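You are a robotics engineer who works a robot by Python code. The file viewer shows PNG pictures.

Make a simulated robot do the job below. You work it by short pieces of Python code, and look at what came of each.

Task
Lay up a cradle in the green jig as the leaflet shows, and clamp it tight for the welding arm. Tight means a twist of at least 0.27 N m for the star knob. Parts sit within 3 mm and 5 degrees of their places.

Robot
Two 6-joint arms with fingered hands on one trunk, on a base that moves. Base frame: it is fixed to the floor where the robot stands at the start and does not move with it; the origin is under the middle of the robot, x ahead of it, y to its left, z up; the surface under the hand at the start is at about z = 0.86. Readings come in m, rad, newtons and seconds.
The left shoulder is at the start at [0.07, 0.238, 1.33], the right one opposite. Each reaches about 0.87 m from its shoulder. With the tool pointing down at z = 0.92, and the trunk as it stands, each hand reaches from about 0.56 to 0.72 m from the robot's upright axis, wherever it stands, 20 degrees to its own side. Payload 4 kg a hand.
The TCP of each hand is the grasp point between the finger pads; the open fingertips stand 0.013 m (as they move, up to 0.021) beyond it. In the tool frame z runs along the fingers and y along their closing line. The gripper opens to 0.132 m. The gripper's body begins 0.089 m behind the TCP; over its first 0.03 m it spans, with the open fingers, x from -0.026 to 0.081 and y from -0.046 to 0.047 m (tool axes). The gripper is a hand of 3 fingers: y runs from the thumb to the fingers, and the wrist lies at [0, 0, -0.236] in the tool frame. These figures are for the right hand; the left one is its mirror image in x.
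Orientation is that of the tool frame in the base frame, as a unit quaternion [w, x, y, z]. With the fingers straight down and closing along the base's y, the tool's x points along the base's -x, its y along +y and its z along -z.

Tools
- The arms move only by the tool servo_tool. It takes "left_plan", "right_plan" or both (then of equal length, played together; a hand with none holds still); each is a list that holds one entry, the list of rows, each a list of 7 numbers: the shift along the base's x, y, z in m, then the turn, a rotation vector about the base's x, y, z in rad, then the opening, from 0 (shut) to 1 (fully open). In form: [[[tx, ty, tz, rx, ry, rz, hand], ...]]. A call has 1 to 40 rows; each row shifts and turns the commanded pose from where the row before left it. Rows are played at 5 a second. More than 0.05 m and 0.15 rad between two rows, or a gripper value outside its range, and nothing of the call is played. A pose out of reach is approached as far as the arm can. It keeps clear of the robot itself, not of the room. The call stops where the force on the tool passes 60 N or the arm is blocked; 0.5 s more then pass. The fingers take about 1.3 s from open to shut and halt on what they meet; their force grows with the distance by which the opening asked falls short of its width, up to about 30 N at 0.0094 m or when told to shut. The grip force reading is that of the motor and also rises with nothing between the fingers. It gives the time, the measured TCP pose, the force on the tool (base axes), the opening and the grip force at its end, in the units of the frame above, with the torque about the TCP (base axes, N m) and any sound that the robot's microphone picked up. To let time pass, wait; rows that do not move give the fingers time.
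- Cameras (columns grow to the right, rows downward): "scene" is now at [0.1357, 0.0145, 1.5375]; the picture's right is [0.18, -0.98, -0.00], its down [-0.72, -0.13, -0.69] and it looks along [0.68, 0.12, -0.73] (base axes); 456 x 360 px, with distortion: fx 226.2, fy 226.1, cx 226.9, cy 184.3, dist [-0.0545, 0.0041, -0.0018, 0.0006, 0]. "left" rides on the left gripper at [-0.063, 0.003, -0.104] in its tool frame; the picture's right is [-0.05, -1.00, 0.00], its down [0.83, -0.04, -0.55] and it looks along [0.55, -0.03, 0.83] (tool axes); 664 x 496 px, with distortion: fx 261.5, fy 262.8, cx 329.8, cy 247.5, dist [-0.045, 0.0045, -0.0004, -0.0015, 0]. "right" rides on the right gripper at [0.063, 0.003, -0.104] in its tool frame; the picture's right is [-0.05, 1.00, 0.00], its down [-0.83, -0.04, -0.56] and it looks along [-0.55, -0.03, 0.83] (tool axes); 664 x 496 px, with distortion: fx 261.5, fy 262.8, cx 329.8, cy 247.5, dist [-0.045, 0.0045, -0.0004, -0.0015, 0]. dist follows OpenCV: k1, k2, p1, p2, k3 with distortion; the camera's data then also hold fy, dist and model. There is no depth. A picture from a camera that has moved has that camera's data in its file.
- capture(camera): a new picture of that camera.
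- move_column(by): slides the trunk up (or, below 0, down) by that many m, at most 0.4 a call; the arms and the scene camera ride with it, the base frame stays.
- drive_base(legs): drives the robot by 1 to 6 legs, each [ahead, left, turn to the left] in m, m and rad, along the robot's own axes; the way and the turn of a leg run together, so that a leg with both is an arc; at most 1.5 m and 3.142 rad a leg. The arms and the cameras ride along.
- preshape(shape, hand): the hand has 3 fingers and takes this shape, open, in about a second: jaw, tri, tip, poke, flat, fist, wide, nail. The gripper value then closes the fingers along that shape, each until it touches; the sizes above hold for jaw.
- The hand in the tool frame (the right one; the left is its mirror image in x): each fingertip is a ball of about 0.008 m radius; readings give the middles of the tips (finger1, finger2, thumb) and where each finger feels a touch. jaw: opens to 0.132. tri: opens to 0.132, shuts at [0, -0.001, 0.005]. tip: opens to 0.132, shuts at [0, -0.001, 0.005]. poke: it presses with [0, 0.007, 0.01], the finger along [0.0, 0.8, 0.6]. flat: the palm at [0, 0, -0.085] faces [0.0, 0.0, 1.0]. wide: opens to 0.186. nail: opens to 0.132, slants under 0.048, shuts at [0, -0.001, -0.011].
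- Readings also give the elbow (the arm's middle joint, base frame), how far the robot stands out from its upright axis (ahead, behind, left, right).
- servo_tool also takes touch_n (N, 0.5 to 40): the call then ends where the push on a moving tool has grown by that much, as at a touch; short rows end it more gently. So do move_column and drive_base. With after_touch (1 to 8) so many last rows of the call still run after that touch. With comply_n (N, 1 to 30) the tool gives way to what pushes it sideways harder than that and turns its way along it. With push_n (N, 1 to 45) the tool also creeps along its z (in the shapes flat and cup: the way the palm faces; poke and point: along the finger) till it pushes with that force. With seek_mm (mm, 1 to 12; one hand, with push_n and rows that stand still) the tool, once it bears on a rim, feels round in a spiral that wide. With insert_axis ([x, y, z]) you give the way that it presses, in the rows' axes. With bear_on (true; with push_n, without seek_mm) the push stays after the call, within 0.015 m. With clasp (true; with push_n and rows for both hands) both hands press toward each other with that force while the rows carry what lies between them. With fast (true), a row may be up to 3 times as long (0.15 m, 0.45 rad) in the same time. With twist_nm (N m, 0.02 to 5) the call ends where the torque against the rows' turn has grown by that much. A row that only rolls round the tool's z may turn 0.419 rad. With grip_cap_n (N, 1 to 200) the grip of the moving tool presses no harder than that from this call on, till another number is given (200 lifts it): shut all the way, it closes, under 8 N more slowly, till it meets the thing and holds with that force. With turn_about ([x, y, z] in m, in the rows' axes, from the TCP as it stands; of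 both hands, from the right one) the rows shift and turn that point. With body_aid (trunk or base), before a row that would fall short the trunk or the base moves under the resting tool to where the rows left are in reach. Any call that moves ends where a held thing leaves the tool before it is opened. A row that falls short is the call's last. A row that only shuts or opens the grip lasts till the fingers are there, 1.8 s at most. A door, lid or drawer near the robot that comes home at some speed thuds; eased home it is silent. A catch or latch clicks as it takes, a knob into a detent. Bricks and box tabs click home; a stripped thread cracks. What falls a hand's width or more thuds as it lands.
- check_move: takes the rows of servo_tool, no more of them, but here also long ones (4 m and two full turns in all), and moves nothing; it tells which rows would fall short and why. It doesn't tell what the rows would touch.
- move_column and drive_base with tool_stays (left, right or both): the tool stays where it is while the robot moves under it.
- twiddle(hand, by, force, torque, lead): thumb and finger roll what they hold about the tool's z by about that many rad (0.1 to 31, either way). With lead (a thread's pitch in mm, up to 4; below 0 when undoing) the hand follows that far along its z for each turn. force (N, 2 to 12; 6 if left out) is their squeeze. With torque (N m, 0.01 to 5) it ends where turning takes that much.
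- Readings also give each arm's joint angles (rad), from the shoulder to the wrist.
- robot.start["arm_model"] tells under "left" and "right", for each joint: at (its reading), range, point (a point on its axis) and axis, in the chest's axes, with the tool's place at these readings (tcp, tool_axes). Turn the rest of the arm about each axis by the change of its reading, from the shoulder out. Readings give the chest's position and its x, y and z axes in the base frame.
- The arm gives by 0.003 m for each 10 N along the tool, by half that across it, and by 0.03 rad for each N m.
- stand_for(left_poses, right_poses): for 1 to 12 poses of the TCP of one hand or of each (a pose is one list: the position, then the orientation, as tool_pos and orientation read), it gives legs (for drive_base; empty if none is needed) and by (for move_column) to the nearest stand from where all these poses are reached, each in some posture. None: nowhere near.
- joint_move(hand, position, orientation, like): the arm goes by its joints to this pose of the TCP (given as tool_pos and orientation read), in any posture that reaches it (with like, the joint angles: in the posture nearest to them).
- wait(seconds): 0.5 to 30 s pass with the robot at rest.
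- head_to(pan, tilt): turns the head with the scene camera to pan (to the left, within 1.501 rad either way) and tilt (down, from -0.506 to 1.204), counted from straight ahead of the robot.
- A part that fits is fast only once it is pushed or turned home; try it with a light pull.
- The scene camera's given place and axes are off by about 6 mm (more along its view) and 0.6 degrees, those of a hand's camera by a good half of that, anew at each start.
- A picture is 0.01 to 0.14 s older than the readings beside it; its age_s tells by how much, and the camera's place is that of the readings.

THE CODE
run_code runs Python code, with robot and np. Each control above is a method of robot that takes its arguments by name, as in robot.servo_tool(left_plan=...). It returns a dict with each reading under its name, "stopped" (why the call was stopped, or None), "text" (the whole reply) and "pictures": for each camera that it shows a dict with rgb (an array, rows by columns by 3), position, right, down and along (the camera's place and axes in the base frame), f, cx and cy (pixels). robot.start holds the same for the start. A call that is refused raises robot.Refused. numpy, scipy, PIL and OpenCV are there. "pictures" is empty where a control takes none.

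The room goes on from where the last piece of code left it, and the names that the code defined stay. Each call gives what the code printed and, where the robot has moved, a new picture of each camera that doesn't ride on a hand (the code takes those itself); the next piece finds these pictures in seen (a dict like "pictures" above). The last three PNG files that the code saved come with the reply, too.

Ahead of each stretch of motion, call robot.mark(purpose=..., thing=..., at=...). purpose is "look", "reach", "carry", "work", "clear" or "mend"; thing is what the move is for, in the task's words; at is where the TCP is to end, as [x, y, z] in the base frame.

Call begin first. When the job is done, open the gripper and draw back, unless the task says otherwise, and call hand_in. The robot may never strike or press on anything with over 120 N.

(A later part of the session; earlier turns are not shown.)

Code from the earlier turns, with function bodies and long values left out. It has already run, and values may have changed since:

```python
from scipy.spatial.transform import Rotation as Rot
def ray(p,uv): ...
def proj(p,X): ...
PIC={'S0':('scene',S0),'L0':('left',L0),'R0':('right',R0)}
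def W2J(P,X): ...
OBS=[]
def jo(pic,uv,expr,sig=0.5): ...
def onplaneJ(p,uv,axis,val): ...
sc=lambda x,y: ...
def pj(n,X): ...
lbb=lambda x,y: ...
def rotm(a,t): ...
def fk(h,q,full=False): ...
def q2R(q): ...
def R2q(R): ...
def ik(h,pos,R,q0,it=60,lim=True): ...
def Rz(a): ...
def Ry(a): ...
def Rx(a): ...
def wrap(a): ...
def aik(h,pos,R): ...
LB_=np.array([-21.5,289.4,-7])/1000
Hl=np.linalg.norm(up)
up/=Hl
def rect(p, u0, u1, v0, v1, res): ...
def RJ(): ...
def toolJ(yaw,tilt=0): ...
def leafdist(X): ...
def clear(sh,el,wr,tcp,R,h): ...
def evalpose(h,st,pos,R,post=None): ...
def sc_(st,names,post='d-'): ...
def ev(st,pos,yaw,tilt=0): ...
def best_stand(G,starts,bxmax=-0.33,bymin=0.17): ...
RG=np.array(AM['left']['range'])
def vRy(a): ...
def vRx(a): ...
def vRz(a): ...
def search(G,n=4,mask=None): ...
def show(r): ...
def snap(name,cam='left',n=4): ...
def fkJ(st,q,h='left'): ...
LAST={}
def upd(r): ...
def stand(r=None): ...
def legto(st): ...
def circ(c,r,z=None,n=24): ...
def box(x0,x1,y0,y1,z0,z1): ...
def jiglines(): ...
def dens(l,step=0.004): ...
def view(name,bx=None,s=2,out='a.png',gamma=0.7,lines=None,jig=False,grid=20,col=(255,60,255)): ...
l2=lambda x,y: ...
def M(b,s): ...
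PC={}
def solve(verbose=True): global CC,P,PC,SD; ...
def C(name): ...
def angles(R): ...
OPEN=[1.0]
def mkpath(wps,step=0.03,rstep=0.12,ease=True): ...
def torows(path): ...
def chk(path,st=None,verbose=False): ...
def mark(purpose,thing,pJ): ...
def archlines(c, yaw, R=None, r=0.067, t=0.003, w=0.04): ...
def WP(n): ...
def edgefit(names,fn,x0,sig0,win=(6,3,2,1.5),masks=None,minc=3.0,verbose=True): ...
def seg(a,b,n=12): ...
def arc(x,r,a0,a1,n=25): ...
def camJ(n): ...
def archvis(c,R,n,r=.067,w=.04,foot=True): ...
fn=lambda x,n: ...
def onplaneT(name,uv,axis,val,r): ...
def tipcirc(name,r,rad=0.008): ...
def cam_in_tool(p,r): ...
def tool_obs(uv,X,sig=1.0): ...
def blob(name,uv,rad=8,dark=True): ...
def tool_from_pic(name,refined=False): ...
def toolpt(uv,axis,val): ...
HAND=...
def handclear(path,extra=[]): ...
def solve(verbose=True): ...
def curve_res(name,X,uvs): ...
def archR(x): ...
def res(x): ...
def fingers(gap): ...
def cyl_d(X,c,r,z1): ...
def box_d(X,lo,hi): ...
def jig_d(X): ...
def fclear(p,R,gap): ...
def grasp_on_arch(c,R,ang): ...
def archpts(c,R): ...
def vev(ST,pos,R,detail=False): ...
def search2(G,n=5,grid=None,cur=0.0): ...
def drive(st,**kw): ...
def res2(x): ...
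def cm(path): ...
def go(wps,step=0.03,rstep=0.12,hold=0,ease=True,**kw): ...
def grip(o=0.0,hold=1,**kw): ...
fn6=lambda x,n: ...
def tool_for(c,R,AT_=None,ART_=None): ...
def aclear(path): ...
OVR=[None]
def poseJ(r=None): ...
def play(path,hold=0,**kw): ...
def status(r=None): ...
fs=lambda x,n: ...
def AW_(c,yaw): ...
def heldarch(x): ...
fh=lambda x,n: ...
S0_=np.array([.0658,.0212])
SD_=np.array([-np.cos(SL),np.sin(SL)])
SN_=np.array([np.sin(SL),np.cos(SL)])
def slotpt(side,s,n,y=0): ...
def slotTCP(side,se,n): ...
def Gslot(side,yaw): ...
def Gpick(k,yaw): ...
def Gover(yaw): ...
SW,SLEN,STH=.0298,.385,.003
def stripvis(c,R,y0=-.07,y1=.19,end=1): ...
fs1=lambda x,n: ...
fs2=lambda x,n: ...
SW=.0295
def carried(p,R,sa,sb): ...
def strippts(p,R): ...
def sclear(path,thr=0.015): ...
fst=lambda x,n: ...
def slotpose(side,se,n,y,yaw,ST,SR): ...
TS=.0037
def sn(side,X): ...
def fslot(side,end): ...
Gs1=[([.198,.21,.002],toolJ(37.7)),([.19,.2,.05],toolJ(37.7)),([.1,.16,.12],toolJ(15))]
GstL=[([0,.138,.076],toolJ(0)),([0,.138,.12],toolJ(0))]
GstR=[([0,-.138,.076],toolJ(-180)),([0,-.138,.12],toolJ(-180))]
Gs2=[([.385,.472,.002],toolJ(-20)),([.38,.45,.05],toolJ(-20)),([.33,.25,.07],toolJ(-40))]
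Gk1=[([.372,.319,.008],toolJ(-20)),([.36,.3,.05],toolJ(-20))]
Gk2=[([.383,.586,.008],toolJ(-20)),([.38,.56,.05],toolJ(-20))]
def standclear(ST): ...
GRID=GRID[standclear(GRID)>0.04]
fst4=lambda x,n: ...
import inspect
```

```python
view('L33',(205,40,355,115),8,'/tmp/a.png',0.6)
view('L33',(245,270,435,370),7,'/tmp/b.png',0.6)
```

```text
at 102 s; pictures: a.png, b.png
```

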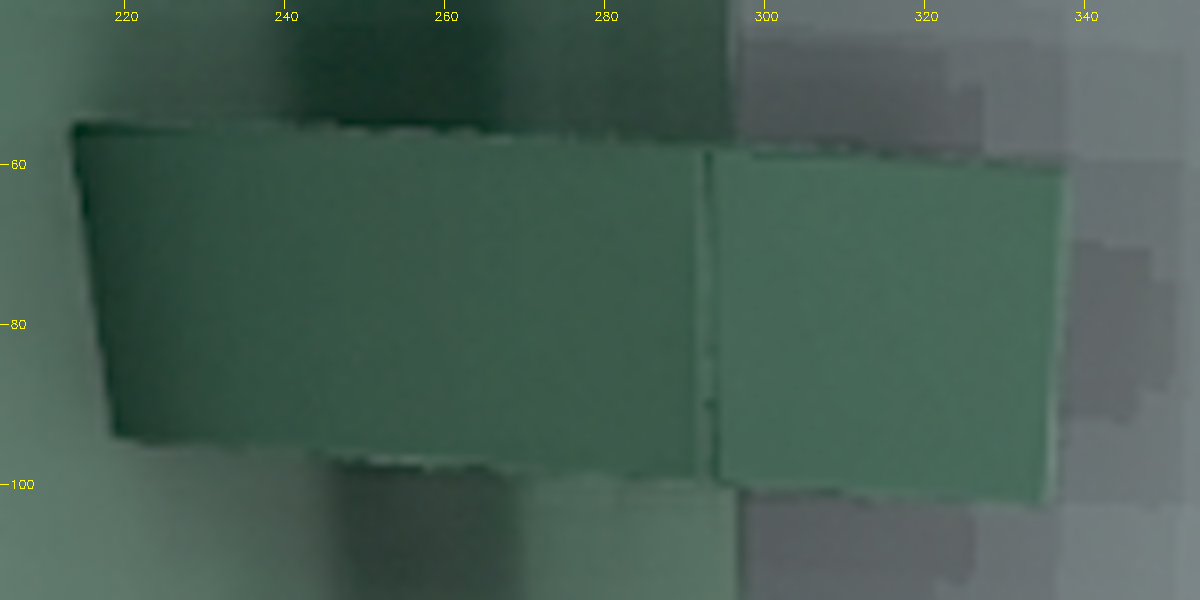

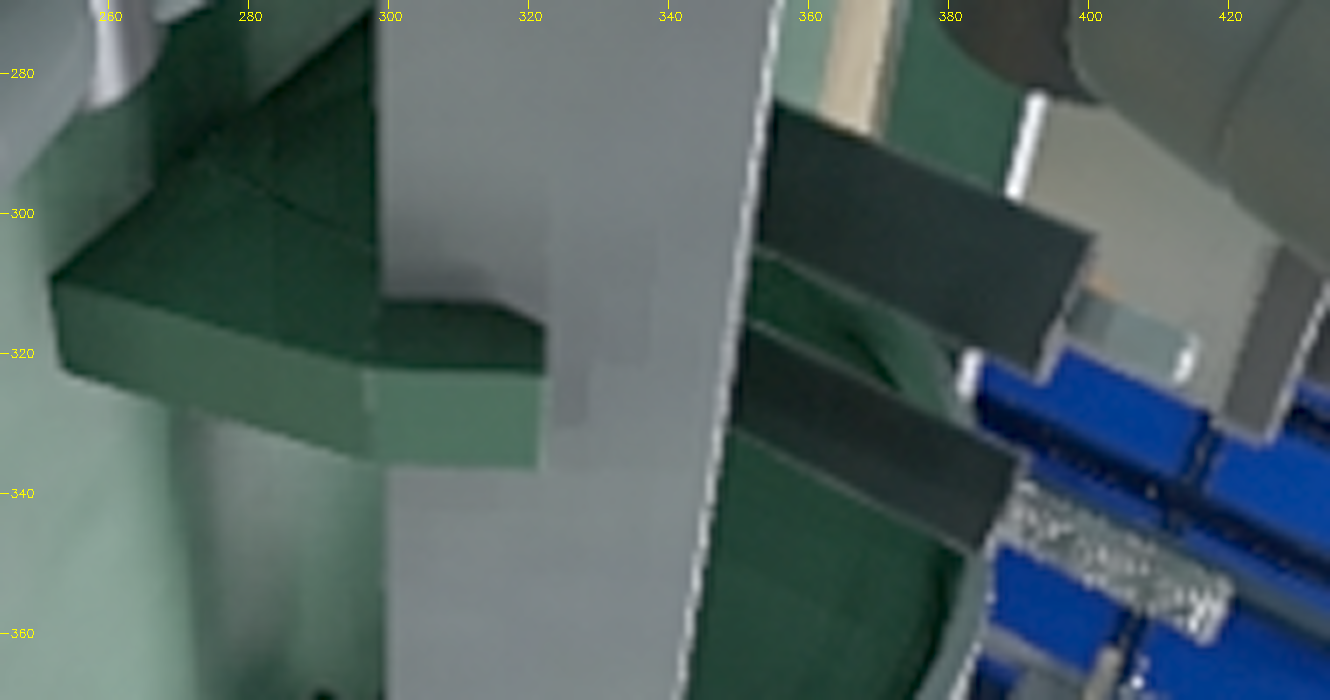

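```python
n='L33'
m=M((205,40),8)
jo(n,m(68,122),'qx1,-qy-qt,0',0.7); jo(n,m(112,438),'qx1,-qy+qt,0',0.7)
jo(n,m(1070,166),'mx,-qy-qt,mz',0.8); jo(n,m(1052,505),'mx,-qy+qt,mz',0.8)
m=M((245,270),7)
jo(n,m(50,278),'qx1,qy-qt,0',0.6); jo(n,m(60,370),'qx1,qy+qt,0',0.6)
jo(n,m(545,373),'mx,qy-qt,mz',0.5); jo(n,m(542,468),'mx,qy+qt,mz',0.5)
jo(n,m(1190,362),'0,ny,nz',0.7); jo(n,m(1276,617),'0,sy,sz',0.7)
m=M((260,360),10)
jo(n,m(150,285),'x1,i0,0',0.6); jo(n,m(312,88),'x0,i0,0',0.6); jo(n,m(183,562),'x1,o0,0',0.8)
solve(False)
p,R=tool_from_pic(n,True); print(np.round(p*1000,1),angles(R))
for o in OBS:
    if o[0]==n: print(o[4],np.round(proj(C(n),eval(o[2],globals(),P))-o[1],1))
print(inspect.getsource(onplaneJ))
# strip outer face plane
nrm=np.array([SN_[0],0,SN_[1]]); 
for nm,uvs,side in [('L33',[m(412,590),m(748,597)],1),('L26',[M((260,360),9)(400,514),M((260,360),9)(692,520)],-1)]:
    c=C(nm); o=W2J(P,c['position'])
    for uv in uvs:
        d=RJ().T@ray(c,uv); nn=nrm*[side,1,1]; q=slotpt(side,0,0.004)
        t=((q-o)@nn)/(d@nn); print(nm,np.round((o+t*d)*1000,1))
```

```text
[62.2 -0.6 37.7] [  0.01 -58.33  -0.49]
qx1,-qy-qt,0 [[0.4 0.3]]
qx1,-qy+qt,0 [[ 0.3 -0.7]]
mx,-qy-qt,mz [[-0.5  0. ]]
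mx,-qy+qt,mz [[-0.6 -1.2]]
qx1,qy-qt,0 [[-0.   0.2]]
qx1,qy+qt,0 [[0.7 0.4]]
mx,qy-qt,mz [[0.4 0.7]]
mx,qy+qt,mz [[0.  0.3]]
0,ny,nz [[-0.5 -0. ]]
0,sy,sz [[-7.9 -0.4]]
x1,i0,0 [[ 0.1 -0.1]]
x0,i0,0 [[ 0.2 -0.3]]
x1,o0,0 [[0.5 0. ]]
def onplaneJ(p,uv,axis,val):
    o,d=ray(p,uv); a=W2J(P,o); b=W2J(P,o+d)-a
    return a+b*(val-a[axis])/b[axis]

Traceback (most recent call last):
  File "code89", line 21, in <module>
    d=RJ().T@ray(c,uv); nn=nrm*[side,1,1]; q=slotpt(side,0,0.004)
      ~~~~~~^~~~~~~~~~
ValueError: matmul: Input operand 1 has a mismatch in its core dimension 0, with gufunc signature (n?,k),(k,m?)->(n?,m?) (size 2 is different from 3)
at 102 s; pictures: none, as the robot has not moved
```

```python
OBS[:]=[o for o in OBS if not(o[0]=='L33' and o[4]=='0,sy,sz')]
jo('L33',M((245,270),7)(1220,612),'0,sy,sz',0.7); solve(False)
nrm=np.array([SN_[0],0,SN_[1]])
def onpl(c,uv,q,nn):
    o,d=ray(c,uv); a=W2J(P,o); b=W2J(P,o+d)-a; return a+b*((q-a)@nn)/(b@nn)
for nm,uvs,side in [('L33',[m(412,590),m(748,597)],1),('L26',[M((260,360),9)(400,514),M((260,360),9)(692,520)],-1)]:
    for uv in uvs:
        print(nm,np.round(onpl(C(nm),uv,slotpt(side,0,0.004),nrm*[side,1,1])*1000,1))
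x=edgefit(['L33'],fslot(1,1),[0,0.004,0],[0.002,0.002,0.003],win=(4,2,1.5))
print(S0_,SD_,SN_)
view('L33',(260,360,380,450),10,'/tmp/a.png',0.7,lines=fslot(1,1)(x,'L33'))
```

```text
L33 [ 69.2 190.8  23.3]
L33 [ 53.7 190.4  48.7]
L26 [-53.7 193.7  48.5]
L26 [-69.1 193.4  23.5]
fit [ 0.0001  0.0053 -0.0004] ± [0.     0.0003 0.0008] n [115] med res px 0.3
[0.0658 0.0212] [-0.5225  0.8526] [0.8526 0.5225]
at 102 s; pictures: a.png
```

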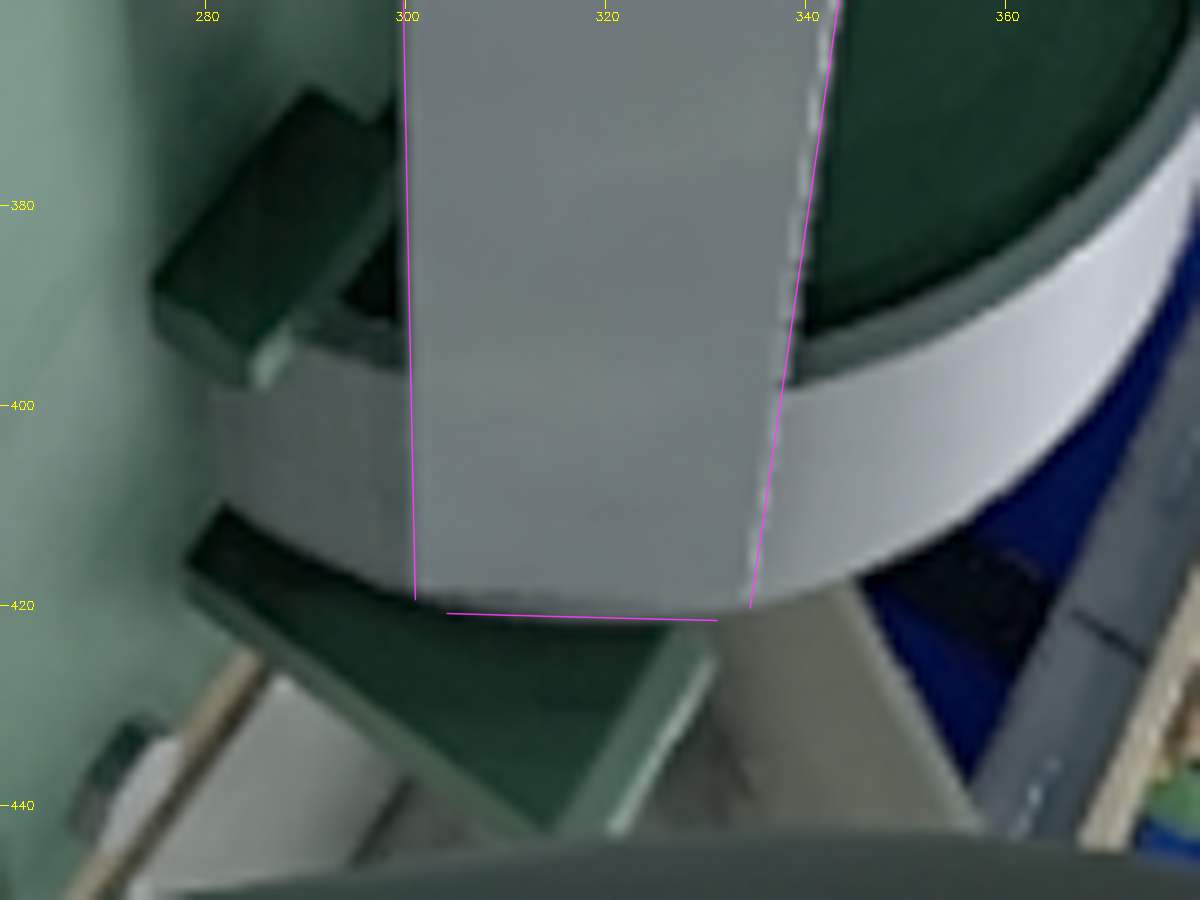

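```python
def fs2(side):
    def fn_(x,n):
        Rs=Ry(np.radians(side*58.5)); c=slotpt(side,x[0]+.015,x[1],0)
        return [c+l@Rs.T for l in [seg([s*.015,y0,0],[s*.015,y1,0],25) for s in (-1,1) for y0,y1 in [(-.085,-.07),(-.05,-.025),(.07,.15)]]]
    return fn_
for nm,side in [('L33',1),('L26',-1)]:
    x=edgefit([nm],fs2(side),[0,0.004],[0.002,0.002],win=(4,2,1.5))
    uvs=[m(412,590),m(748,597)] if side==1 else [M((260,360),9)(400,514),M((260,360),9)(692,520)]
    print([np.round(onpl(C(nm),uv,slotpt(side,0,x[1]),nrm*[side,1,1])*1000,1) for uv in uvs])
print(list(PIC))
for i,nm in enumerate(['L29','L30','L31']):
    view(nm,(260,360,400,460),7,f'/tmp/{"abc"[i]}.png',0.7); print(nm,np.round(tool_from_pic(nm)[0]*1000,1),angles(tool_from_pic(nm)[1]))
```

```text
fit [0.0003 0.0039] ± [0.     0.0002] n [119] med res px 0.16
[array([ 69.1, 191.1,  23.2]), array([ 53.5, 190.8,  48.6])]
fit [0.0005 0.003 ] ± [0.     0.0002] n [140] med res px 0.26
[array([-52.9, 195.9,  48.1]), array([-68.3, 195.6,  22.9])]
['S0', 'L0', 'R0', 'S1', 'S2', 'S3', 'L1', 'R1', 'S4', 'L2', 'R2', 'L3', 'L4', 'S5', 'L5', 'T', 'L6', 'L7', 'S6', 'L7b', 'R3', 'L8', 'L9', 'L10', 'L11', 'L12', 'L13', 'L14', 'L15', 'L16', 'L17', 'L18', 'L19', 'L20', 'L21', 'L22', 'L23', 'L24', 'L25', 'L26', 'L27', 'L28', 'L29', 'L30', 'L31', 'L32', 'L33']
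L29 [242.4 -74.7  10.1] [ 0.   -0.07 -0.19]
L30 [242.4 -75.1   9.7] [ 0.01 -0.02 -0.18]
L31 [57.6 -0.5 61.6] [  0.04 -58.41   0.52]
at 102 s; pictures: a.png, b.png, c.png
```

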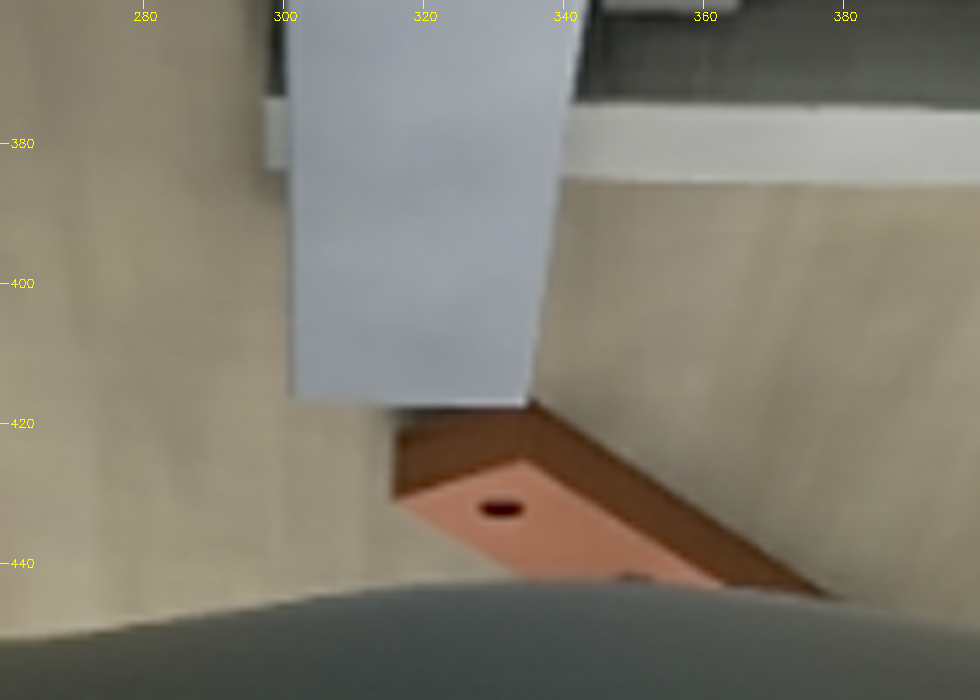

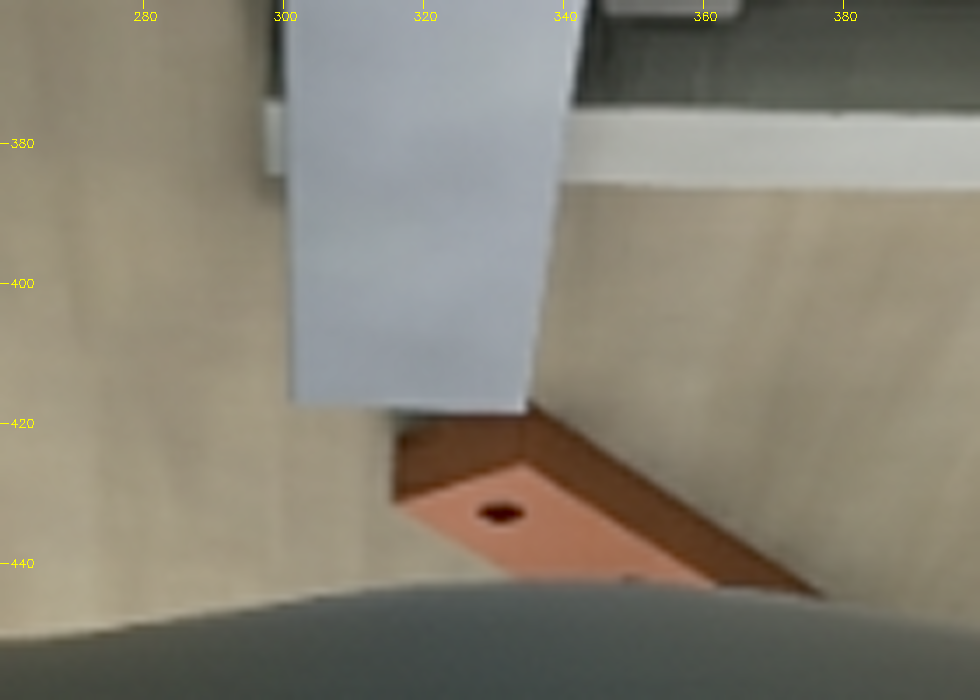

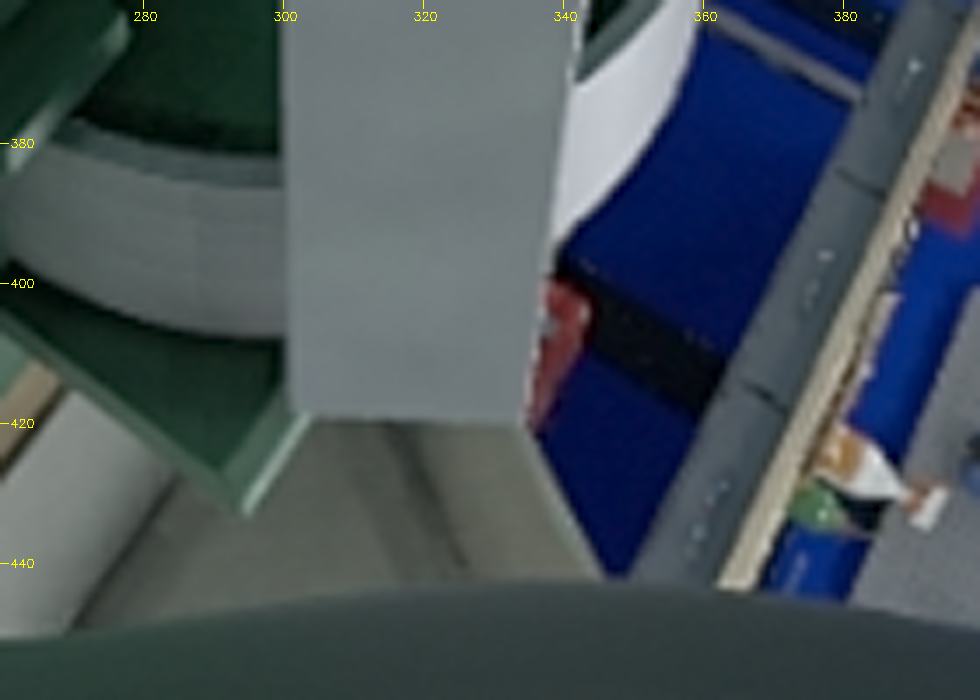

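```python
print(GRID.shape,GRID.min(0),GRID.max(0))
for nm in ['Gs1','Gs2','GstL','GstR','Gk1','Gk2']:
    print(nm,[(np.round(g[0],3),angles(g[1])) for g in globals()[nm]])
print(HAND)
print(stand(),LAST['left_joints'] if 'left_joints' in LAST else [k for k in LAST])
```

```text
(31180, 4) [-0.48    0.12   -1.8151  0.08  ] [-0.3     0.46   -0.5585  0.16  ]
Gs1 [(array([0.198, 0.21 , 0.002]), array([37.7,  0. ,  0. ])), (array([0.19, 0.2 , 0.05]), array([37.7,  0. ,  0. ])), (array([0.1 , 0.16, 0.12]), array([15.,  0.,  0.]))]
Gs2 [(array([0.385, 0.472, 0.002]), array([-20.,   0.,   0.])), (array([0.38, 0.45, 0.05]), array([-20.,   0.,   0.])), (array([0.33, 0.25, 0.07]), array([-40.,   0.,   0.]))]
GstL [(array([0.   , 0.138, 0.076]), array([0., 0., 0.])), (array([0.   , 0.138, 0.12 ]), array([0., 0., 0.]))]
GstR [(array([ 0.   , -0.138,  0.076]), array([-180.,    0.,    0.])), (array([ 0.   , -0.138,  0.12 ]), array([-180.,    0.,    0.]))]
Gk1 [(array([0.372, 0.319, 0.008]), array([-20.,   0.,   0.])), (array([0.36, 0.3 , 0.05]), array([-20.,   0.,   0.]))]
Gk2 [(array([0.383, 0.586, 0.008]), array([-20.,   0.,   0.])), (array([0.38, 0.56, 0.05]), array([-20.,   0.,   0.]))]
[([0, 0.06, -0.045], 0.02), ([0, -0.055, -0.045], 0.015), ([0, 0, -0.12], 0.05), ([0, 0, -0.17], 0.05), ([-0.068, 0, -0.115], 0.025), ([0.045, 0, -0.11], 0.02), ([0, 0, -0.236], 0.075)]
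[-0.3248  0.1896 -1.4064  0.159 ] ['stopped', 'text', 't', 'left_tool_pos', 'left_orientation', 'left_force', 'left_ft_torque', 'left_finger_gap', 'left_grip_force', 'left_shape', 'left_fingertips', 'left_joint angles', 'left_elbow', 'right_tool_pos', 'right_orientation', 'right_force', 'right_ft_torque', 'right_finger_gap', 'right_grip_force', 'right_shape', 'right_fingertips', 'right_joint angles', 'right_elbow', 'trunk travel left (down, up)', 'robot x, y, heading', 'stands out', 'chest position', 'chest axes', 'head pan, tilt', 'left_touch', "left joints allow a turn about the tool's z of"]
at 102 s; pictures: none, as the robot has not moved
```

```python
xs=np.arange(-0.52,-0.27,0.01); ys=np.arange(-0.25,0.50,0.02); hs=np.radians(np.arange(-104,1,3)); zs=[0.06,0.11,0.16]
G2=np.array(np.meshgrid(xs,ys,hs,zs,indexing='ij')).reshape(4,-1).T
G2=G2[standclear(G2)>0.04]; print(G2.shape)
print('current',[np.round(vev(stand(),*g),2) for g in Gs1+GstL])
search2(Gs1+GstL,6,G2)
search2(Gs1+GstL,6,G2,cur=0.3)
Gs1b=[(g[0],toolJ(angles(g[1])[0]-180)) for g in Gs1]
GstLb=[(g[0],toolJ(-180)) for g in GstL]
GstRb=[(g[0],toolJ(0)) for g in GstR]
print('flipped -> L'); search2(Gs1b+GstLb,4,G2)
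print('flipped -> R'); search2(Gs1b[:2]+GstRb,4,G2)
for g in Gs1+GstL: print(vev(stand(),*g,True))
print(RG, LAST['left_joint angles'])
```

```text
(40149, 4)
current [array([-0.02]), array([-0.4]), array([-0.3]), array([0.07]), array([-0.04])]
[-0.31  0.23 -1.24  0.16] -71 [0.06 0.12 0.08 0.27 0.12]
[-0.32  0.29 -1.34  0.16] -77 [0.07 0.12 0.05 0.32 0.18]
[-0.32  0.27 -1.29  0.16] -74 [0.05 0.15 0.13 0.31 0.17]
[-0.32  0.31 -1.34  0.16] -77 [0.05 0.19 0.22 0.34 0.21]
[-0.33  0.31 -1.34  0.16] -77 [0.05 0.18 0.16 0.36 0.22]
[-0.33  0.27 -1.29  0.16] -74 [0.05 0.13 0.04 0.32 0.18]

[-0.31  0.23 -1.24  0.16] -71 [0.06 0.12 0.08 0.27 0.12]
[-0.32  0.29 -1.34  0.16] -77 [0.07 0.12 0.05 0.32 0.18]
[-0.32  0.27 -1.29  0.16] -74 [0.05 0.15 0.13 0.31 0.17]
[-0.31  0.21 -1.19  0.16] -68 [0.04 0.15 0.12 0.26 0.11]
[-0.33  0.27 -1.29  0.16] -74 [0.05 0.13 0.04 0.32 0.18]
[-0.32  0.31 -1.34  0.16] -77 [0.05 0.19 0.22 0.34 0.21]

flipped -> L
[-0.31  0.23 -1.24  0.16] -71 [0.06 0.12 0.08 0.27 0.12]
[-0.32  0.29 -1.34  0.16] -77 [0.07 0.12 0.05 0.32 0.18]
[-0.32  0.27 -1.29  0.16] -74 [0.05 0.15 0.13 0.31 0.17]
[-0.32  0.31 -1.34  0.16] -77 [0.05 0.19 0.22 0.34 0.21]

flipped -> R
[-0.32  0.31 -1.4   0.16] -80 [0.08 0.08 0.13 0.13]
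[-0.52  0.37 -1.76  0.16] -101 [0.07 0.08 0.44 0.36]
[-0.32  0.29 -1.34  0.16] -77 [0.07 0.12 0.07 0.07]
[-0.33  0.29 -1.34  0.16] -77 [0.06 0.1  0.1  0.1 ]

(array([-0.0166]), array([[-1.1685,  1.0814, -0.    ,  1.669 ,  0.9015, -0.4563,  2.262 ]]), array([0.0399]))
(array([-0.3988]), array([[-1.5507,  1.5708, -0.    ,  1.8616,  0.07  , -0.2914, -2.7151]]), array([0.0577]))
(array([-0.3]), array([[-1.4509,  1.5708, -0.    ,  2.2941,  0.1801, -0.7314,  3.1043]]), array([0.111]))
(array([0.0698]), array([[-1.0822,  0.5922, -0.    ,  2.2966,  0.2902, -1.1572,  1.8229]]), array([0.1079]))
(array([-0.0376]), array([[-1.1895,  0.8691, -0.    ,  2.4456,  0.317 , -1.1475,  2.1046]]), array([0.1326]))
[[-1.1519  2.9671]
 [-0.4014  2.5656]
 [ 0.      0.    ]
 [ 0.0349  2.5133]
 [-2.8623  2.8623]
 [-2.0071  2.0071]
 [-3.002   3.002 ]] [-0.141, 0.639, 0.0, 0.97, 1.599, -1.656, 0.763]
at 102 s; pictures: none, as the robot has not moved
```

```python
def det(st,G):
    for g in G:
        m_,q,d=vev(st,*g,True); print('  ',np.round(g[0],3),'m',m_.round(2),'q',q[0].round(2),'d',d.round(3))
for st in [(-0.31,0.23,-71),(-0.32,0.27,-74),(-0.32,0.29,-77),(-0.32,0.31,-77)]:
    s=np.array([st[0],st[1],np.radians(st[2]),0.16]); print(st,standclear(s).round(3)); det(s,Gs1+GstL)
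handclear([(g[0],g[1],0) for g in Gs1])
print(LB_,up,Hl)
```

```text
(-0.31, 0.23, -71) [0.041]
   [0.198 0.21  0.002] m [0.06] q [-0.76  0.89 -0.    1.71  0.79 -0.9   2.04] d [0.014]
   [0.19 0.2  0.05] m [0.12] q [-0.92  1.15 -0.    1.9   0.84 -0.83  2.3 ] d [0.051]
   [0.1  0.16 0.12] m [0.08] q [-0.93  1.19 -0.    2.28  0.68 -1.09  2.26] d [0.102]
   [0.    0.138 0.076] m [0.27] q [-0.74  0.18 -0.    2.25  0.13 -1.5   1.35] d [0.121]
   [0.    0.138 0.12 ] m [0.12] q [-0.76  0.23 -0.    2.39  0.17 -1.62  1.41] d [0.131]
(-0.32, 0.27, -74) [0.048]
   [0.198 0.21  0.002] m [0.05] q [-0.71  0.88 -0.    1.68  0.82 -0.93  2.05] d [0.013]
   [0.19 0.2  0.05] m [0.15] q [-0.85  1.12 -0.    1.86  0.88 -0.88  2.29] d [0.049]
   [0.1  0.16 0.12] m [0.13] q [-0.83  1.14 -0.    2.24  0.74 -1.15  2.22] d [0.097]
   [0.    0.138 0.076] m [0.31] q [-0.65  0.21 -0.    2.2   0.17 -1.54  1.42] d [0.112]
   [0.    0.138 0.12 ] m [0.17] q [-0.66  0.28 -0.    2.34  0.22 -1.66  1.49] d [0.121]
(-0.32, 0.29, -77) [0.045]
   [0.198 0.21  0.002] m [0.07] q [-0.73  0.9  -0.    1.67  0.83 -0.91  2.1 ] d [0.016]
   [0.19 0.2  0.05] m [0.12] q [-0.88  1.15 -0.    1.85  0.9  -0.83  2.35] d [0.051]
   [0.1  0.16 0.12] m [0.05] q [-0.86  1.22 -0.    2.23  0.76 -1.09  2.31] d [0.102]
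   [0.    0.138 0.076] m [0.32] q [-0.63  0.25 -0.    2.19  0.2  -1.54  1.49] d [0.105]
   [0.    0.138 0.12 ] m [0.18] q [-0.64  0.33 -0.    2.33  0.26 -1.66  1.57] d [0.111]
(-0.32, 0.31, -77) [0.042]
   [0.198 0.21  0.002] m [0.05] q [-0.66  0.86 -0.    1.65  0.81 -0.97  2.08] d [0.012]
   [0.19 0.2  0.05] m [0.19] q [-0.78  1.07 -0.    1.83  0.89 -0.94  2.29] d [0.047]
   [0.1  0.16 0.12] m [0.22] q [-0.73  1.05 -0.    2.2   0.75 -1.25  2.17] d [0.09]
   [0.    0.138 0.076] m [0.34] q [-0.57  0.21 -0.    2.16  0.18 -1.59  1.46] d [0.105]
   [0.    0.138 0.12 ] m [0.21] q [-0.57  0.27 -0.    2.3   0.23 -1.71  1.52] d [0.112]
hand-leaflet clearance 0.032 at 0
[-0.0215  0.2894 -0.007 ] [ 0.495  -0.0057  0.8689] 0.30061565162180093
at 102 s; pictures: none, as the robot has not moved
```

```python
def toolL(yaw,lean=0):
    """tool down at yaw; wrist leaning toward the camera side by lean deg"""
    R=toolJ(yaw); return Rot.from_rotvec(R[:,1]*np.radians(lean)).as_matrix()@R
R=toolL(37.7,5); print(R[:,2].round(3), toolJ(37.7)[:,0].round(3))
def L_(G,lean): return [(g[0],toolL(angles(g[1])[0],lean)) for g in G]
for lean in (5,8):
    print('lean',lean); search2(L_(Gs1+GstL,lean),3,G2); search2(L_(Gs1+GstL,lean),3,G2,cur=0.4)
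print('s1->R'); search2(L_(Gs1[:2]+GstR,5),4,G2)
print('s2->L'); search2(Gs2[:2]+GstL,4,G2)
print('s2->R'); search2(Gs2[:2]+GstR,4,G2)
KL=[(np.array([0,.128,z]),toolJ(-60)) for z in (0.09,0.125)]; KR=[(np.array([0,-.128,z]),toolJ(-100)) for z in (0.09,0.125)]
print('s2,k2->L'); search2(Gs2[:2]+GstL+Gk2+KL,4,G2)
print('k1->R'); search2(Gk1+KR,4,G2)
print('k2->R'); search2(Gk2+KR,4,G2)
print('k2->L'); search2(Gk2+KL,4,G2)
print('s2,k1->R'); search2(Gs2[:2]+GstR+Gk1+KR,4,G2)
```

```text
[-0.053  0.069 -0.996] [-0.612  0.791  0.   ]
lean 5
[-0.32  0.31 -1.4   0.16] -80 [0.12 0.13 0.12 0.34 0.22]
[-0.32  0.29 -1.34  0.16] -77 [0.11 0.16 0.2  0.34 0.21]
[-0.33  0.29 -1.34  0.16] -77 [0.11 0.15 0.13 0.35 0.23]

[-0.32  0.31 -1.4   0.16] -80 [0.12 0.13 0.12 0.34 0.22]
[-0.31  0.23 -1.24  0.16] -71 [0.1  0.17 0.23 0.25 0.15]
[-0.32  0.29 -1.34  0.16] -77 [0.11 0.16 0.2  0.34 0.21]

lean 8
[-0.32  0.31 -1.4   0.16] -80 [0.14 0.16 0.2  0.27 0.15]
[-0.33  0.31 -1.4   0.16] -80 [0.13 0.15 0.14 0.28 0.17]
[-0.31  0.21 -1.24  0.16] -71 [0.13 0.13 0.15 0.27 0.15]

[-0.31  0.21 -1.24  0.16] -71 [0.13 0.13 0.15 0.27 0.15]
[-0.32  0.31 -1.4   0.16] -80 [0.14 0.16 0.2  0.27 0.15]
[-0.32  0.27 -1.34  0.16] -77 [0.14 0.12 0.12 0.3  0.18]

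s1->R
[-0.52  0.13 -1.19  0.16] -68 [0.13 0.16 0.49 0.38]
[-0.52  0.15 -1.24  0.16] -71 [0.12 0.14 0.51 0.41]
[-0.32  0.31 -1.4   0.16] -80 [0.12 0.13 0.14 0.14]
[-0.51  0.13 -1.19  0.16] -68 [0.12 0.14 0.48 0.37]

s2->L
[-0.35  0.37 -1.19  0.16] -68 [0.16 0.15 0.13 0.13]
[-0.35  0.35 -1.19  0.16] -68 [0.13 0.13 0.16 0.17]
[-0.34  0.31 -1.13  0.16] -65 [0.15 0.12 0.12 0.12]
[-0.36  0.41 -1.19  0.16] -68 [0.11 0.22 0.11 0.11]

s2->R
[-0.33  0.31 -1.34  0.16] -77 [0.12 0.05 0.09 0.09]
[-0.34  0.31 -1.29  0.16] -74 [0.07 0.08 0.05 0.05]
[-0.33  0.29 -1.34  0.16] -77 [0.04 0.05 0.1  0.1 ]
[-0.33  0.29 -1.29  0.16] -74 [0.1  0.07 0.04 0.03]

s2,k2->L
[-0.39  0.49 -1.19  0.11] -68 [0.14 0.25 0.11 0.04 0.17 0.05 0.09 0.04]
[-0.39  0.47 -1.13  0.11] -65 [0.13 0.28 0.05 0.04 0.15 0.09 0.04 0.03]
[-0.4   0.49 -1.19  0.11] -68 [0.03 0.27 0.13 0.05 0.07 0.09 0.12 0.04]
[-0.4   0.49 -1.24  0.11] -71 [0.06 0.2  0.17 0.04 0.06 0.04 0.14 0.03]

k1->R
[-0.37  0.35 -1.34  0.16] -77 [0.19 0.16 0.16 0.16]
[-0.39  0.43 -1.34  0.11] -77 [0.23 0.16 0.16 0.16]
[-0.4   0.43 -1.34  0.11] -77 [0.15 0.19 0.18 0.18]
[-0.4   0.41 -1.34  0.11] -77 [0.18 0.14 0.19 0.19]

k2->R
[-0.39  0.41 -1.19  0.11] -68 [-0.02  0.01  0.   -0.  ]
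[-0.39  0.43 -1.29  0.11] -74 [-0.03 -0.03  0.1   0.1 ]
[-0.39  0.43 -1.24  0.11] -71 [ 0.03 -0.03 -0.04  0.04]
[-0.38  0.39 -1.19  0.11] -68 [ 0.04 -0.04 -0.01 -0.02]

k2->L
[-0.4   0.49 -1.13  0.11] -65 [0.07 0.15 0.05 0.04]
[-0.4   0.49 -1.19  0.11] -68 [0.07 0.09 0.12 0.04]
[-0.39  0.49 -1.19  0.11] -68 [0.17 0.05 0.09 0.04]
[-0.4   0.47 -1.13  0.11] -65 [0.04 0.13 0.07 0.04]

s2,k1->R
[-0.34  0.31 -1.29  0.16] -74 [0.07 0.08 0.05 0.05 0.27 0.09 0.05 0.05]
[-0.33  0.29 -1.29  0.16] -74 [0.1  0.07 0.04 0.03 0.24 0.03 0.04 0.03]
[-0.39  0.41 -1.24  0.11] -71 [0.15 0.03 0.04 0.05 0.19 0.27 0.05 0.05]
[-0.35  0.33 -1.29  0.16] -74 [0.03 0.09 0.07 0.06 0.3  0.14 0.07 0.06]
at 102 s; pictures: none, as the robot has not moved
```

```python
xs=np.arange(-0.36,-0.30,0.004); ys=np.arange(0.26,0.37,0.005); hs=np.radians(np.arange(-84,-68,0.75)); zs=[0.14,0.15,0.16]
G3=np.array(np.meshgrid(xs,ys,hs,zs,indexing='ij')).reshape(4,-1).T
G3=G3[standclear(G3)>0.04]; print(G3.shape)
def s3(G,n=4,grid=G3):
    V=np.array([vev(grid,g[0],g[1]) for g in G]); m=V.min(0)
    for i in np.argsort(-m)[:n]: print(np.round(grid[i],3),round(np.degrees(grid[i,2]),1),np.round(V[:,i],2))
    print()
for l2 in (0,5,-5):
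    print(l2); s3(L_(Gs1+GstL,5)+L_(Gs2[:2]+GstR,l2))
s3(L_(Gs1+GstL,5)+Gs2[:2]+GstR+Gk1+KR)
det(np.array([-0.328,0.31,np.radians(-77),0.16]),L_(Gs1+GstL,5)+Gs2+GstR+Gk1+KR)
```

```text
(10968, 4)
0
[-0.332  0.305 -1.335  0.16 ] -76.5 [0.08 0.22 0.27 0.31 0.19 0.09 0.07 0.09 0.08]
[-0.332  0.3   -1.335  0.16 ] -76.5 [0.09 0.2  0.23 0.32 0.2  0.07 0.07 0.09 0.08]
[-0.332  0.31  -1.335  0.16 ] -76.5 [0.07 0.22 0.3  0.31 0.18 0.11 0.07 0.08 0.08]
[-0.336  0.31  -1.335  0.16 ] -76.5 [0.07 0.22 0.28 0.31 0.18 0.07 0.08 0.09 0.09]

5
[-0.336  0.27  -1.309  0.16 ] -75.0 [0.1  0.14 0.08 0.35 0.21 0.08 0.08 0.09 0.09]
[-0.344  0.315 -1.374  0.16 ] -78.8 [0.09 0.16 0.11 0.34 0.24 0.1  0.08 0.17 0.17]
[-0.34   0.29  -1.335  0.16 ] -76.5 [0.09 0.16 0.11 0.35 0.24 0.09 0.08 0.12 0.12]
[-0.344  0.31  -1.361  0.16 ] -78.0 [0.09 0.17 0.13 0.34 0.23 0.1  0.08 0.15 0.16]

-5
[-0.32   0.305 -1.335  0.16 ] -76.5 [0.09 0.22 0.33 0.3  0.17 0.06 0.05 0.05 0.05]
[-0.32   0.31  -1.335  0.16 ] -76.5 [0.08 0.22 0.33 0.29 0.16 0.08 0.05 0.05 0.04]
[-0.332  0.305 -1.309  0.15 ] -75.0 [0.07 0.21 0.3  0.27 0.13 0.04 0.06 0.05 0.04]
[-0.32   0.305 -1.348  0.16 ] -77.2 [0.1  0.21 0.28 0.31 0.18 0.04 0.04 0.07 0.06]

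[-0.336  0.31  -1.309  0.16 ] -75.0 [0.05 0.19 0.32 0.29 0.16 0.1  0.07 0.06 0.06 0.26 0.06 0.07 0.06]
[-0.34   0.31  -1.309  0.16 ] -75.0 [0.05 0.19 0.32 0.29 0.17 0.05 0.08 0.07 0.07 0.26 0.07 0.08 0.07]
[-0.336  0.305 -1.309  0.16 ] -75.0 [0.06 0.2  0.33 0.3  0.17 0.08 0.07 0.07 0.06 0.25 0.05 0.07 0.06]
[-0.336  0.295 -1.296  0.16 ] -74.2 [0.06 0.2  0.32 0.31 0.18 0.05 0.08 0.05 0.05 0.25 0.05 0.06 0.05]

   [0.198 0.21  0.002] m [0.08] q [-0.57  0.85 -0.    1.58  0.89 -1.08  1.99] d [0.021]
   [0.19 0.2  0.05] m [0.22] q [-0.69  1.04 -0.    1.76  0.99 -1.06  2.17] d [0.056]
   [0.1  0.16 0.12] m [0.29] q [-0.63  0.98 -0.    2.14  0.81 -1.39  2.08] d [0.089]
   [0.    0.138 0.076] m [0.31] q [-0.49  0.21 -0.    2.11  0.18 -1.7   1.45] d [0.107]
   [0.    0.138 0.12 ] m [0.18] q [-0.49  0.27 -0.    2.25  0.23 -1.83  1.51] d [0.111]
   [0.385 0.472 0.002] m [0.14] q [-0.66  0.97 -0.    0.59  1.95 -0.78 -0.36] d [0.111]
   [0.38 0.45 0.05] m [0.03] q [-1.12  1.21 -0.    0.99  2.3  -0.58 -0.22] d [0.167]
   [0.33 0.25 0.07] m [-0.22] q [-1.05  1.49 -0.    1.44  1.72 -0.52  0.38] d [0.155]
   [ 0.    -0.138  0.076] m [0.09] q [ 0.31 -0.04  0.    1.33 -0.04 -1.63 -1.79] d [0.178]
   [ 0.    -0.138  0.12 ] m [0.08] q [ 0.31 -0.05  0.    1.46 -0.05 -1.77 -1.79] d [0.18]
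   [0.372 0.319 0.008] m [0.23] q [-0.6   1.04 -0.    0.99  1.52 -0.79  0.27] d [0.122]
   [0.36 0.3  0.05] m [-0.01] q [-0.9   1.28 -0.    1.24  1.71 -0.64  0.46] d [0.16]
   [ 0.    -0.128  0.09 ] m [0.09] q [ 0.28 -0.04  0.    1.42 -0.04 -1.69 -0.39] d [0.173]
   [ 0.    -0.128  0.125] m [0.08] q [ 0.28 -0.05  0.    1.51 -0.04 -1.8  -0.4 ] d [0.175]
at 102 s; pictures: none, as the robot has not moved
```

```python
SA=np.array([-0.332,0.305,np.radians(-76.5),0.16])
for pos in [(0.19,0.175,0.06),(0.185,0.17,0.07),(0.18,0.15,0.075),(0.17,0.15,0.08)]:
    pa,Ra=np.array(pos),toolL(37.7,5)
    pb,Rb=carried(pa,Ra,SA,stand()); print(pos,vev(SA,pa,Ra,True),np.round(pb,3),angles(Rb))
pa,Ra=np.array([0.185,0.17,0.07]),toolL(37.7,5); pb,Rb=carried(pa,Ra,SA,stand())
p0,R0=poseJ(); p1=p0+[0,0.0015,0]; z=R0[:,2]
path1=[(p1,R0,0.0),(p1,R0,0.0)]
path2=[(p1,R0,0.255),(p1,R0,0.255),(p1-0.005*z,R0,0.255),(p1-0.018*z,R0,0.255),(p1-0.032*z,R0,0.26)]
OVR[0]=(p1-0.032*z,R0); OPEN[0]=0.26
path3=mkpath([(p1-0.055*z+[0,0.005,0.015],toolJ(5,-48),0.3),(pb,Rb,0.36)],0.03,0.13,ease=False)
OVR[0]=None; OPEN[0]=0.0
chk(path1+path2+path3,verbose=True); print(cm(path1+path2+path3))
for p,R,o in path2+path3: print(np.round(p,3),fclear(p,R,o*0.132))
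```

```text
(0.19, 0.175, 0.06) (array([0.2575]), array([[-0.5959,  1.0133, -0.    ,  1.7531,  0.9759, -1.1513,  2.1449]]), array([0.0673])) [0.187 0.023 0.06 ] [33.65 -2.77  4.16]
(0.185, 0.17, 0.07) (array([0.2285]), array([[-0.6046,  1.0423, -0.    ,  1.7913,  0.9872, -1.1592,  2.1836]]), array([0.0746])) [0.181 0.018 0.07 ] [33.65 -2.77  4.16]
(0.18, 0.15, 0.075) (array([0.2937]), array([[-0.5189,  0.9771, -0.    ,  1.7906,  0.9438, -1.2547,  2.1713]]), array([0.0737])) [ 0.175 -0.001  0.075] [33.65 -2.77  4.16]
(0.17, 0.15, 0.08) (array([0.2863]), array([[-0.5358,  0.9845, -0.    ,  1.8323,  0.9364, -1.2613,  2.2083]]), array([0.0747])) [ 0.165 -0.001  0.08 ] [33.65 -2.77  4.16]
[0.062 0.    0.038] 0.33 0.083 [-0.14  0.64 -0.    0.97  1.59 -1.66  0.76]
[0.062 0.    0.038] 0.33 0.083 [-0.14  0.64 -0.    0.97  1.59 -1.66  0.76]
[0.062 0.    0.038] 0.33 0.083 [-0.14  0.64 -0.    0.97  1.59 -1.66  0.76]
[0.062 0.    0.038] 0.33 0.083 [-0.14  0.64 -0.    0.97  1.59 -1.66  0.76]
[0.066 0.    0.041] 0.34 0.084 [-0.13  0.65 -0.    0.96  1.6  -1.66  0.76]
[0.077 0.001 0.048] 0.33 0.088 [-0.13  0.67 -0.    0.95  1.62 -1.68  0.76]
[0.089 0.001 0.055] 0.31 0.092 [-0.12  0.69 -0.    0.94  1.63 -1.7   0.75]
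[0.101 0.004 0.072] 0.38 0.094 [-0.26  0.79 -0.    1.17  1.69 -1.58  0.92]
[0.113 0.007 0.081] 0.38 0.11 [-0.37  0.89 -0.    1.32  1.71 -1.45  1.06]
[0.122 0.008 0.08 ] 0.32 0.124 [-0.45  0.95 -0.    1.42  1.69 -1.33  1.19]
[0.132 0.01  0.078] 0.26 0.137 [-0.52  1.01 -0.    1.51  1.65 -1.21  1.33]
[0.142 0.012 0.076] 0.21 0.149 [-0.58  1.06 -0.    1.59  1.58 -1.11  1.49]
[0.152 0.013 0.075] 0.17 0.156 [-0.62  1.1  -0.    1.66  1.47 -1.05  1.68]
[0.162 0.015 0.073] 0.16 0.159 [-0.64  1.11 -0.    1.72  1.32 -1.04  1.87]
[0.171 0.017 0.072] 0.17 0.155 [-0.64  1.1  -0.    1.76  1.16 -1.07  2.04]
[0.181 0.018 0.07 ] 0.22 0.146 [-0.61  1.05 -0.    1.79  0.99 -1.16  2.19]
rows 16 min margin 0.157 at 13 min clearance 0.083 max dq 0.23
True
[0.062 0.    0.038] {'plate': 2.6, 'table': 14.6}
[0.062 0.    0.038] {'plate': 2.6, 'table': 14.6}
[0.066 0.    0.041] {'plate': 5.2, 'table': 17.2}
[0.077 0.001 0.048] {'plate': 13.5}
[0.089 0.001 0.055] {}
[0.101 0.004 0.072] {}
[0.113 0.007 0.081] {}
[0.122 0.008 0.08 ] {}
[0.132 0.01  0.078] {}
[0.142 0.012 0.076] {}
[0.152 0.013 0.075] {}
[0.162 0.015 0.073] {}
[0.171 0.017 0.072] {}
[0.181 0.018 0.07 ] {}
at 102 s; pictures: scene
```

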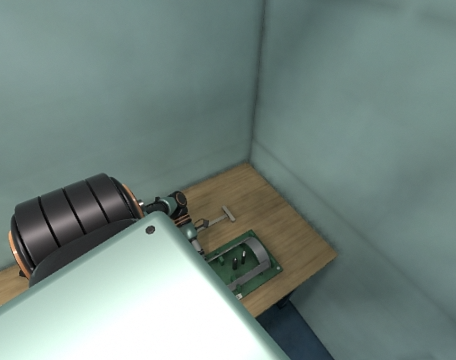

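```python
mark('carry','far strip',p1)
r=play([(p1,R0,0.0)],hold=1)
snap('L34')
p1,R0=poseJ(); z=R0[:,2]
path2=[(p1,R0,0.255),(p1,R0,0.255),(p1-0.005*z,R0,0.255),(p1-0.018*z,R0,0.255),(p1-0.032*z,R0,0.255)]
OVR[0]=(p1-0.032*z,R0); OPEN[0]=0.255
path3=mkpath([(p1-0.055*z+[0,0.005,0.015],toolJ(5,-48),0.3),(pb,Rb,0.36)],0.03,0.13,ease=False)
OVR[0]=None; OPEN[0]=0.0
if cm(path2+path3):
    mark('clear','far strip',pb)
    r=play(path2+path3)
snap('L35'); view('L35',None,2,'/tmp/a.png',0.8,jig=True)
view('L34',(260,360,380,450),8,'/tmp/b.png',0.7)
```

```text
t 102.6 stop None | J [61.7 -0.9 37.6] ang [ -0.04 -58.46  -0.67] | F_J [-2.3 -1.6  3.8] T_J [ 0.02 -0.01 -0.01] | gap 0.0269 grip 26.1 | dz 0.16 {'left_touch': [[-0.0122, 0.0161, 0.004], [0.0115, 0.0161, 0.0034], [0.0005, -0.0141, 0.003]]}
t 107.7 stop None | J [181.9  20.6  69.7] ang [33.73 -3.08  4.53] | F_J [0.1 0.7 0.9] T_J [-0.   -0.01  0.03] | gap 0.0471 grip 0.1 | dz 0.159 {}
at 108 s; pictures: scene, a.png, b.png
```

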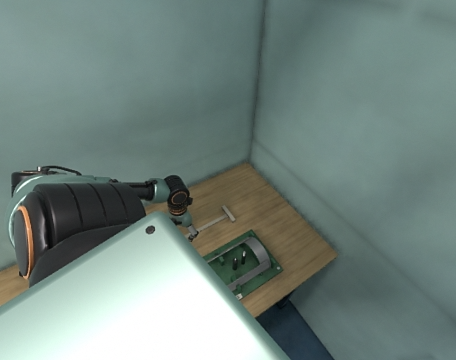

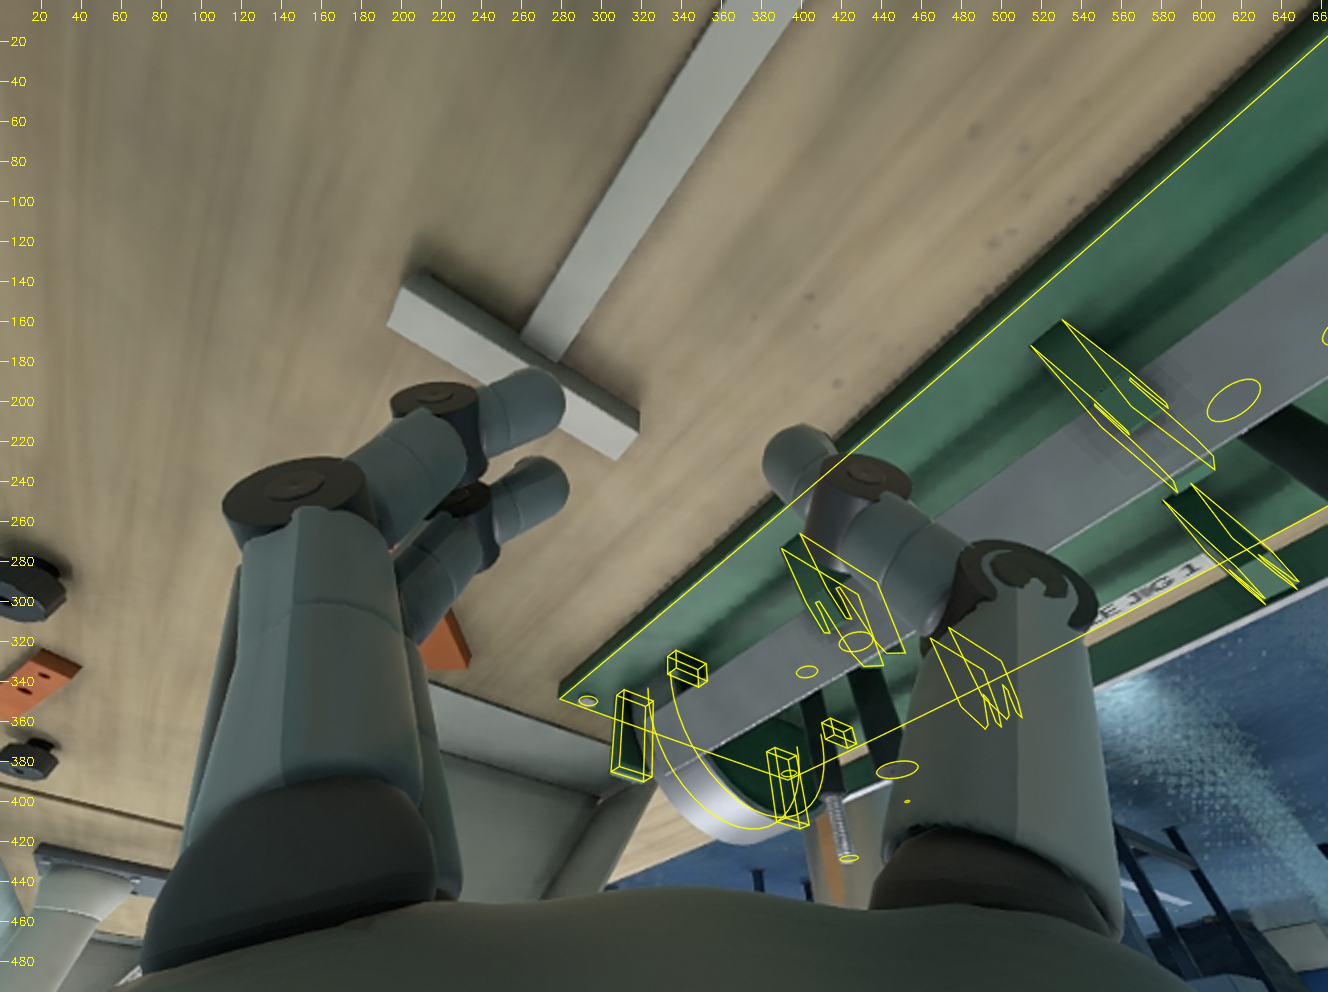

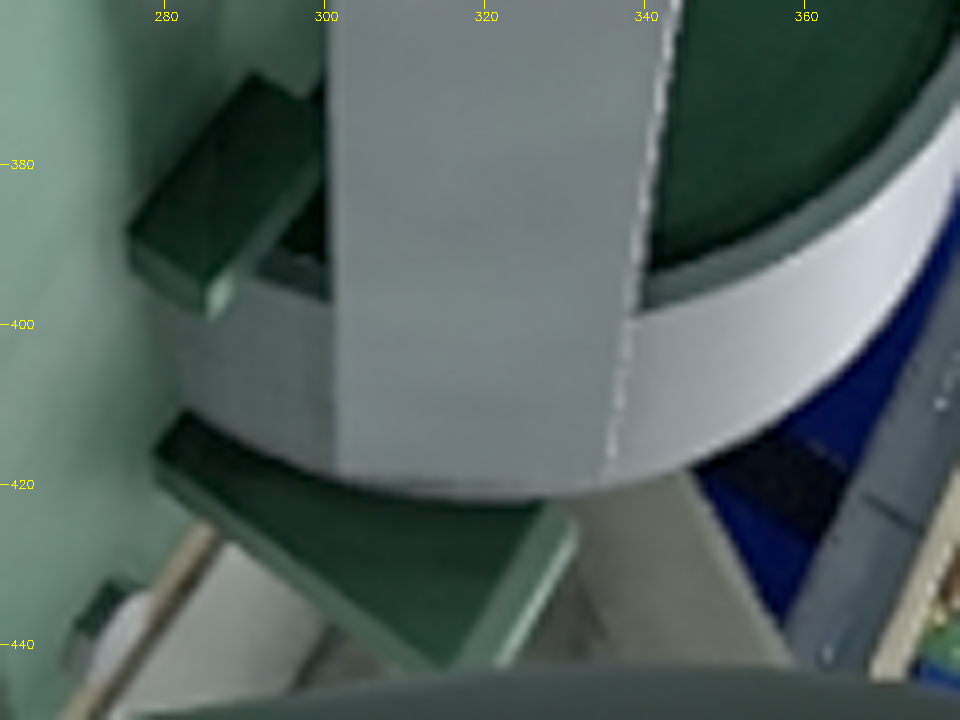

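```python
view('L35',(270,315,440,440),8,'/tmp/a.png',0.6)
view('L35',(500,140,664,310),7,'/tmp/b.png',0.6)
```

```text
at 108 s; pictures: a.png, b.png
```

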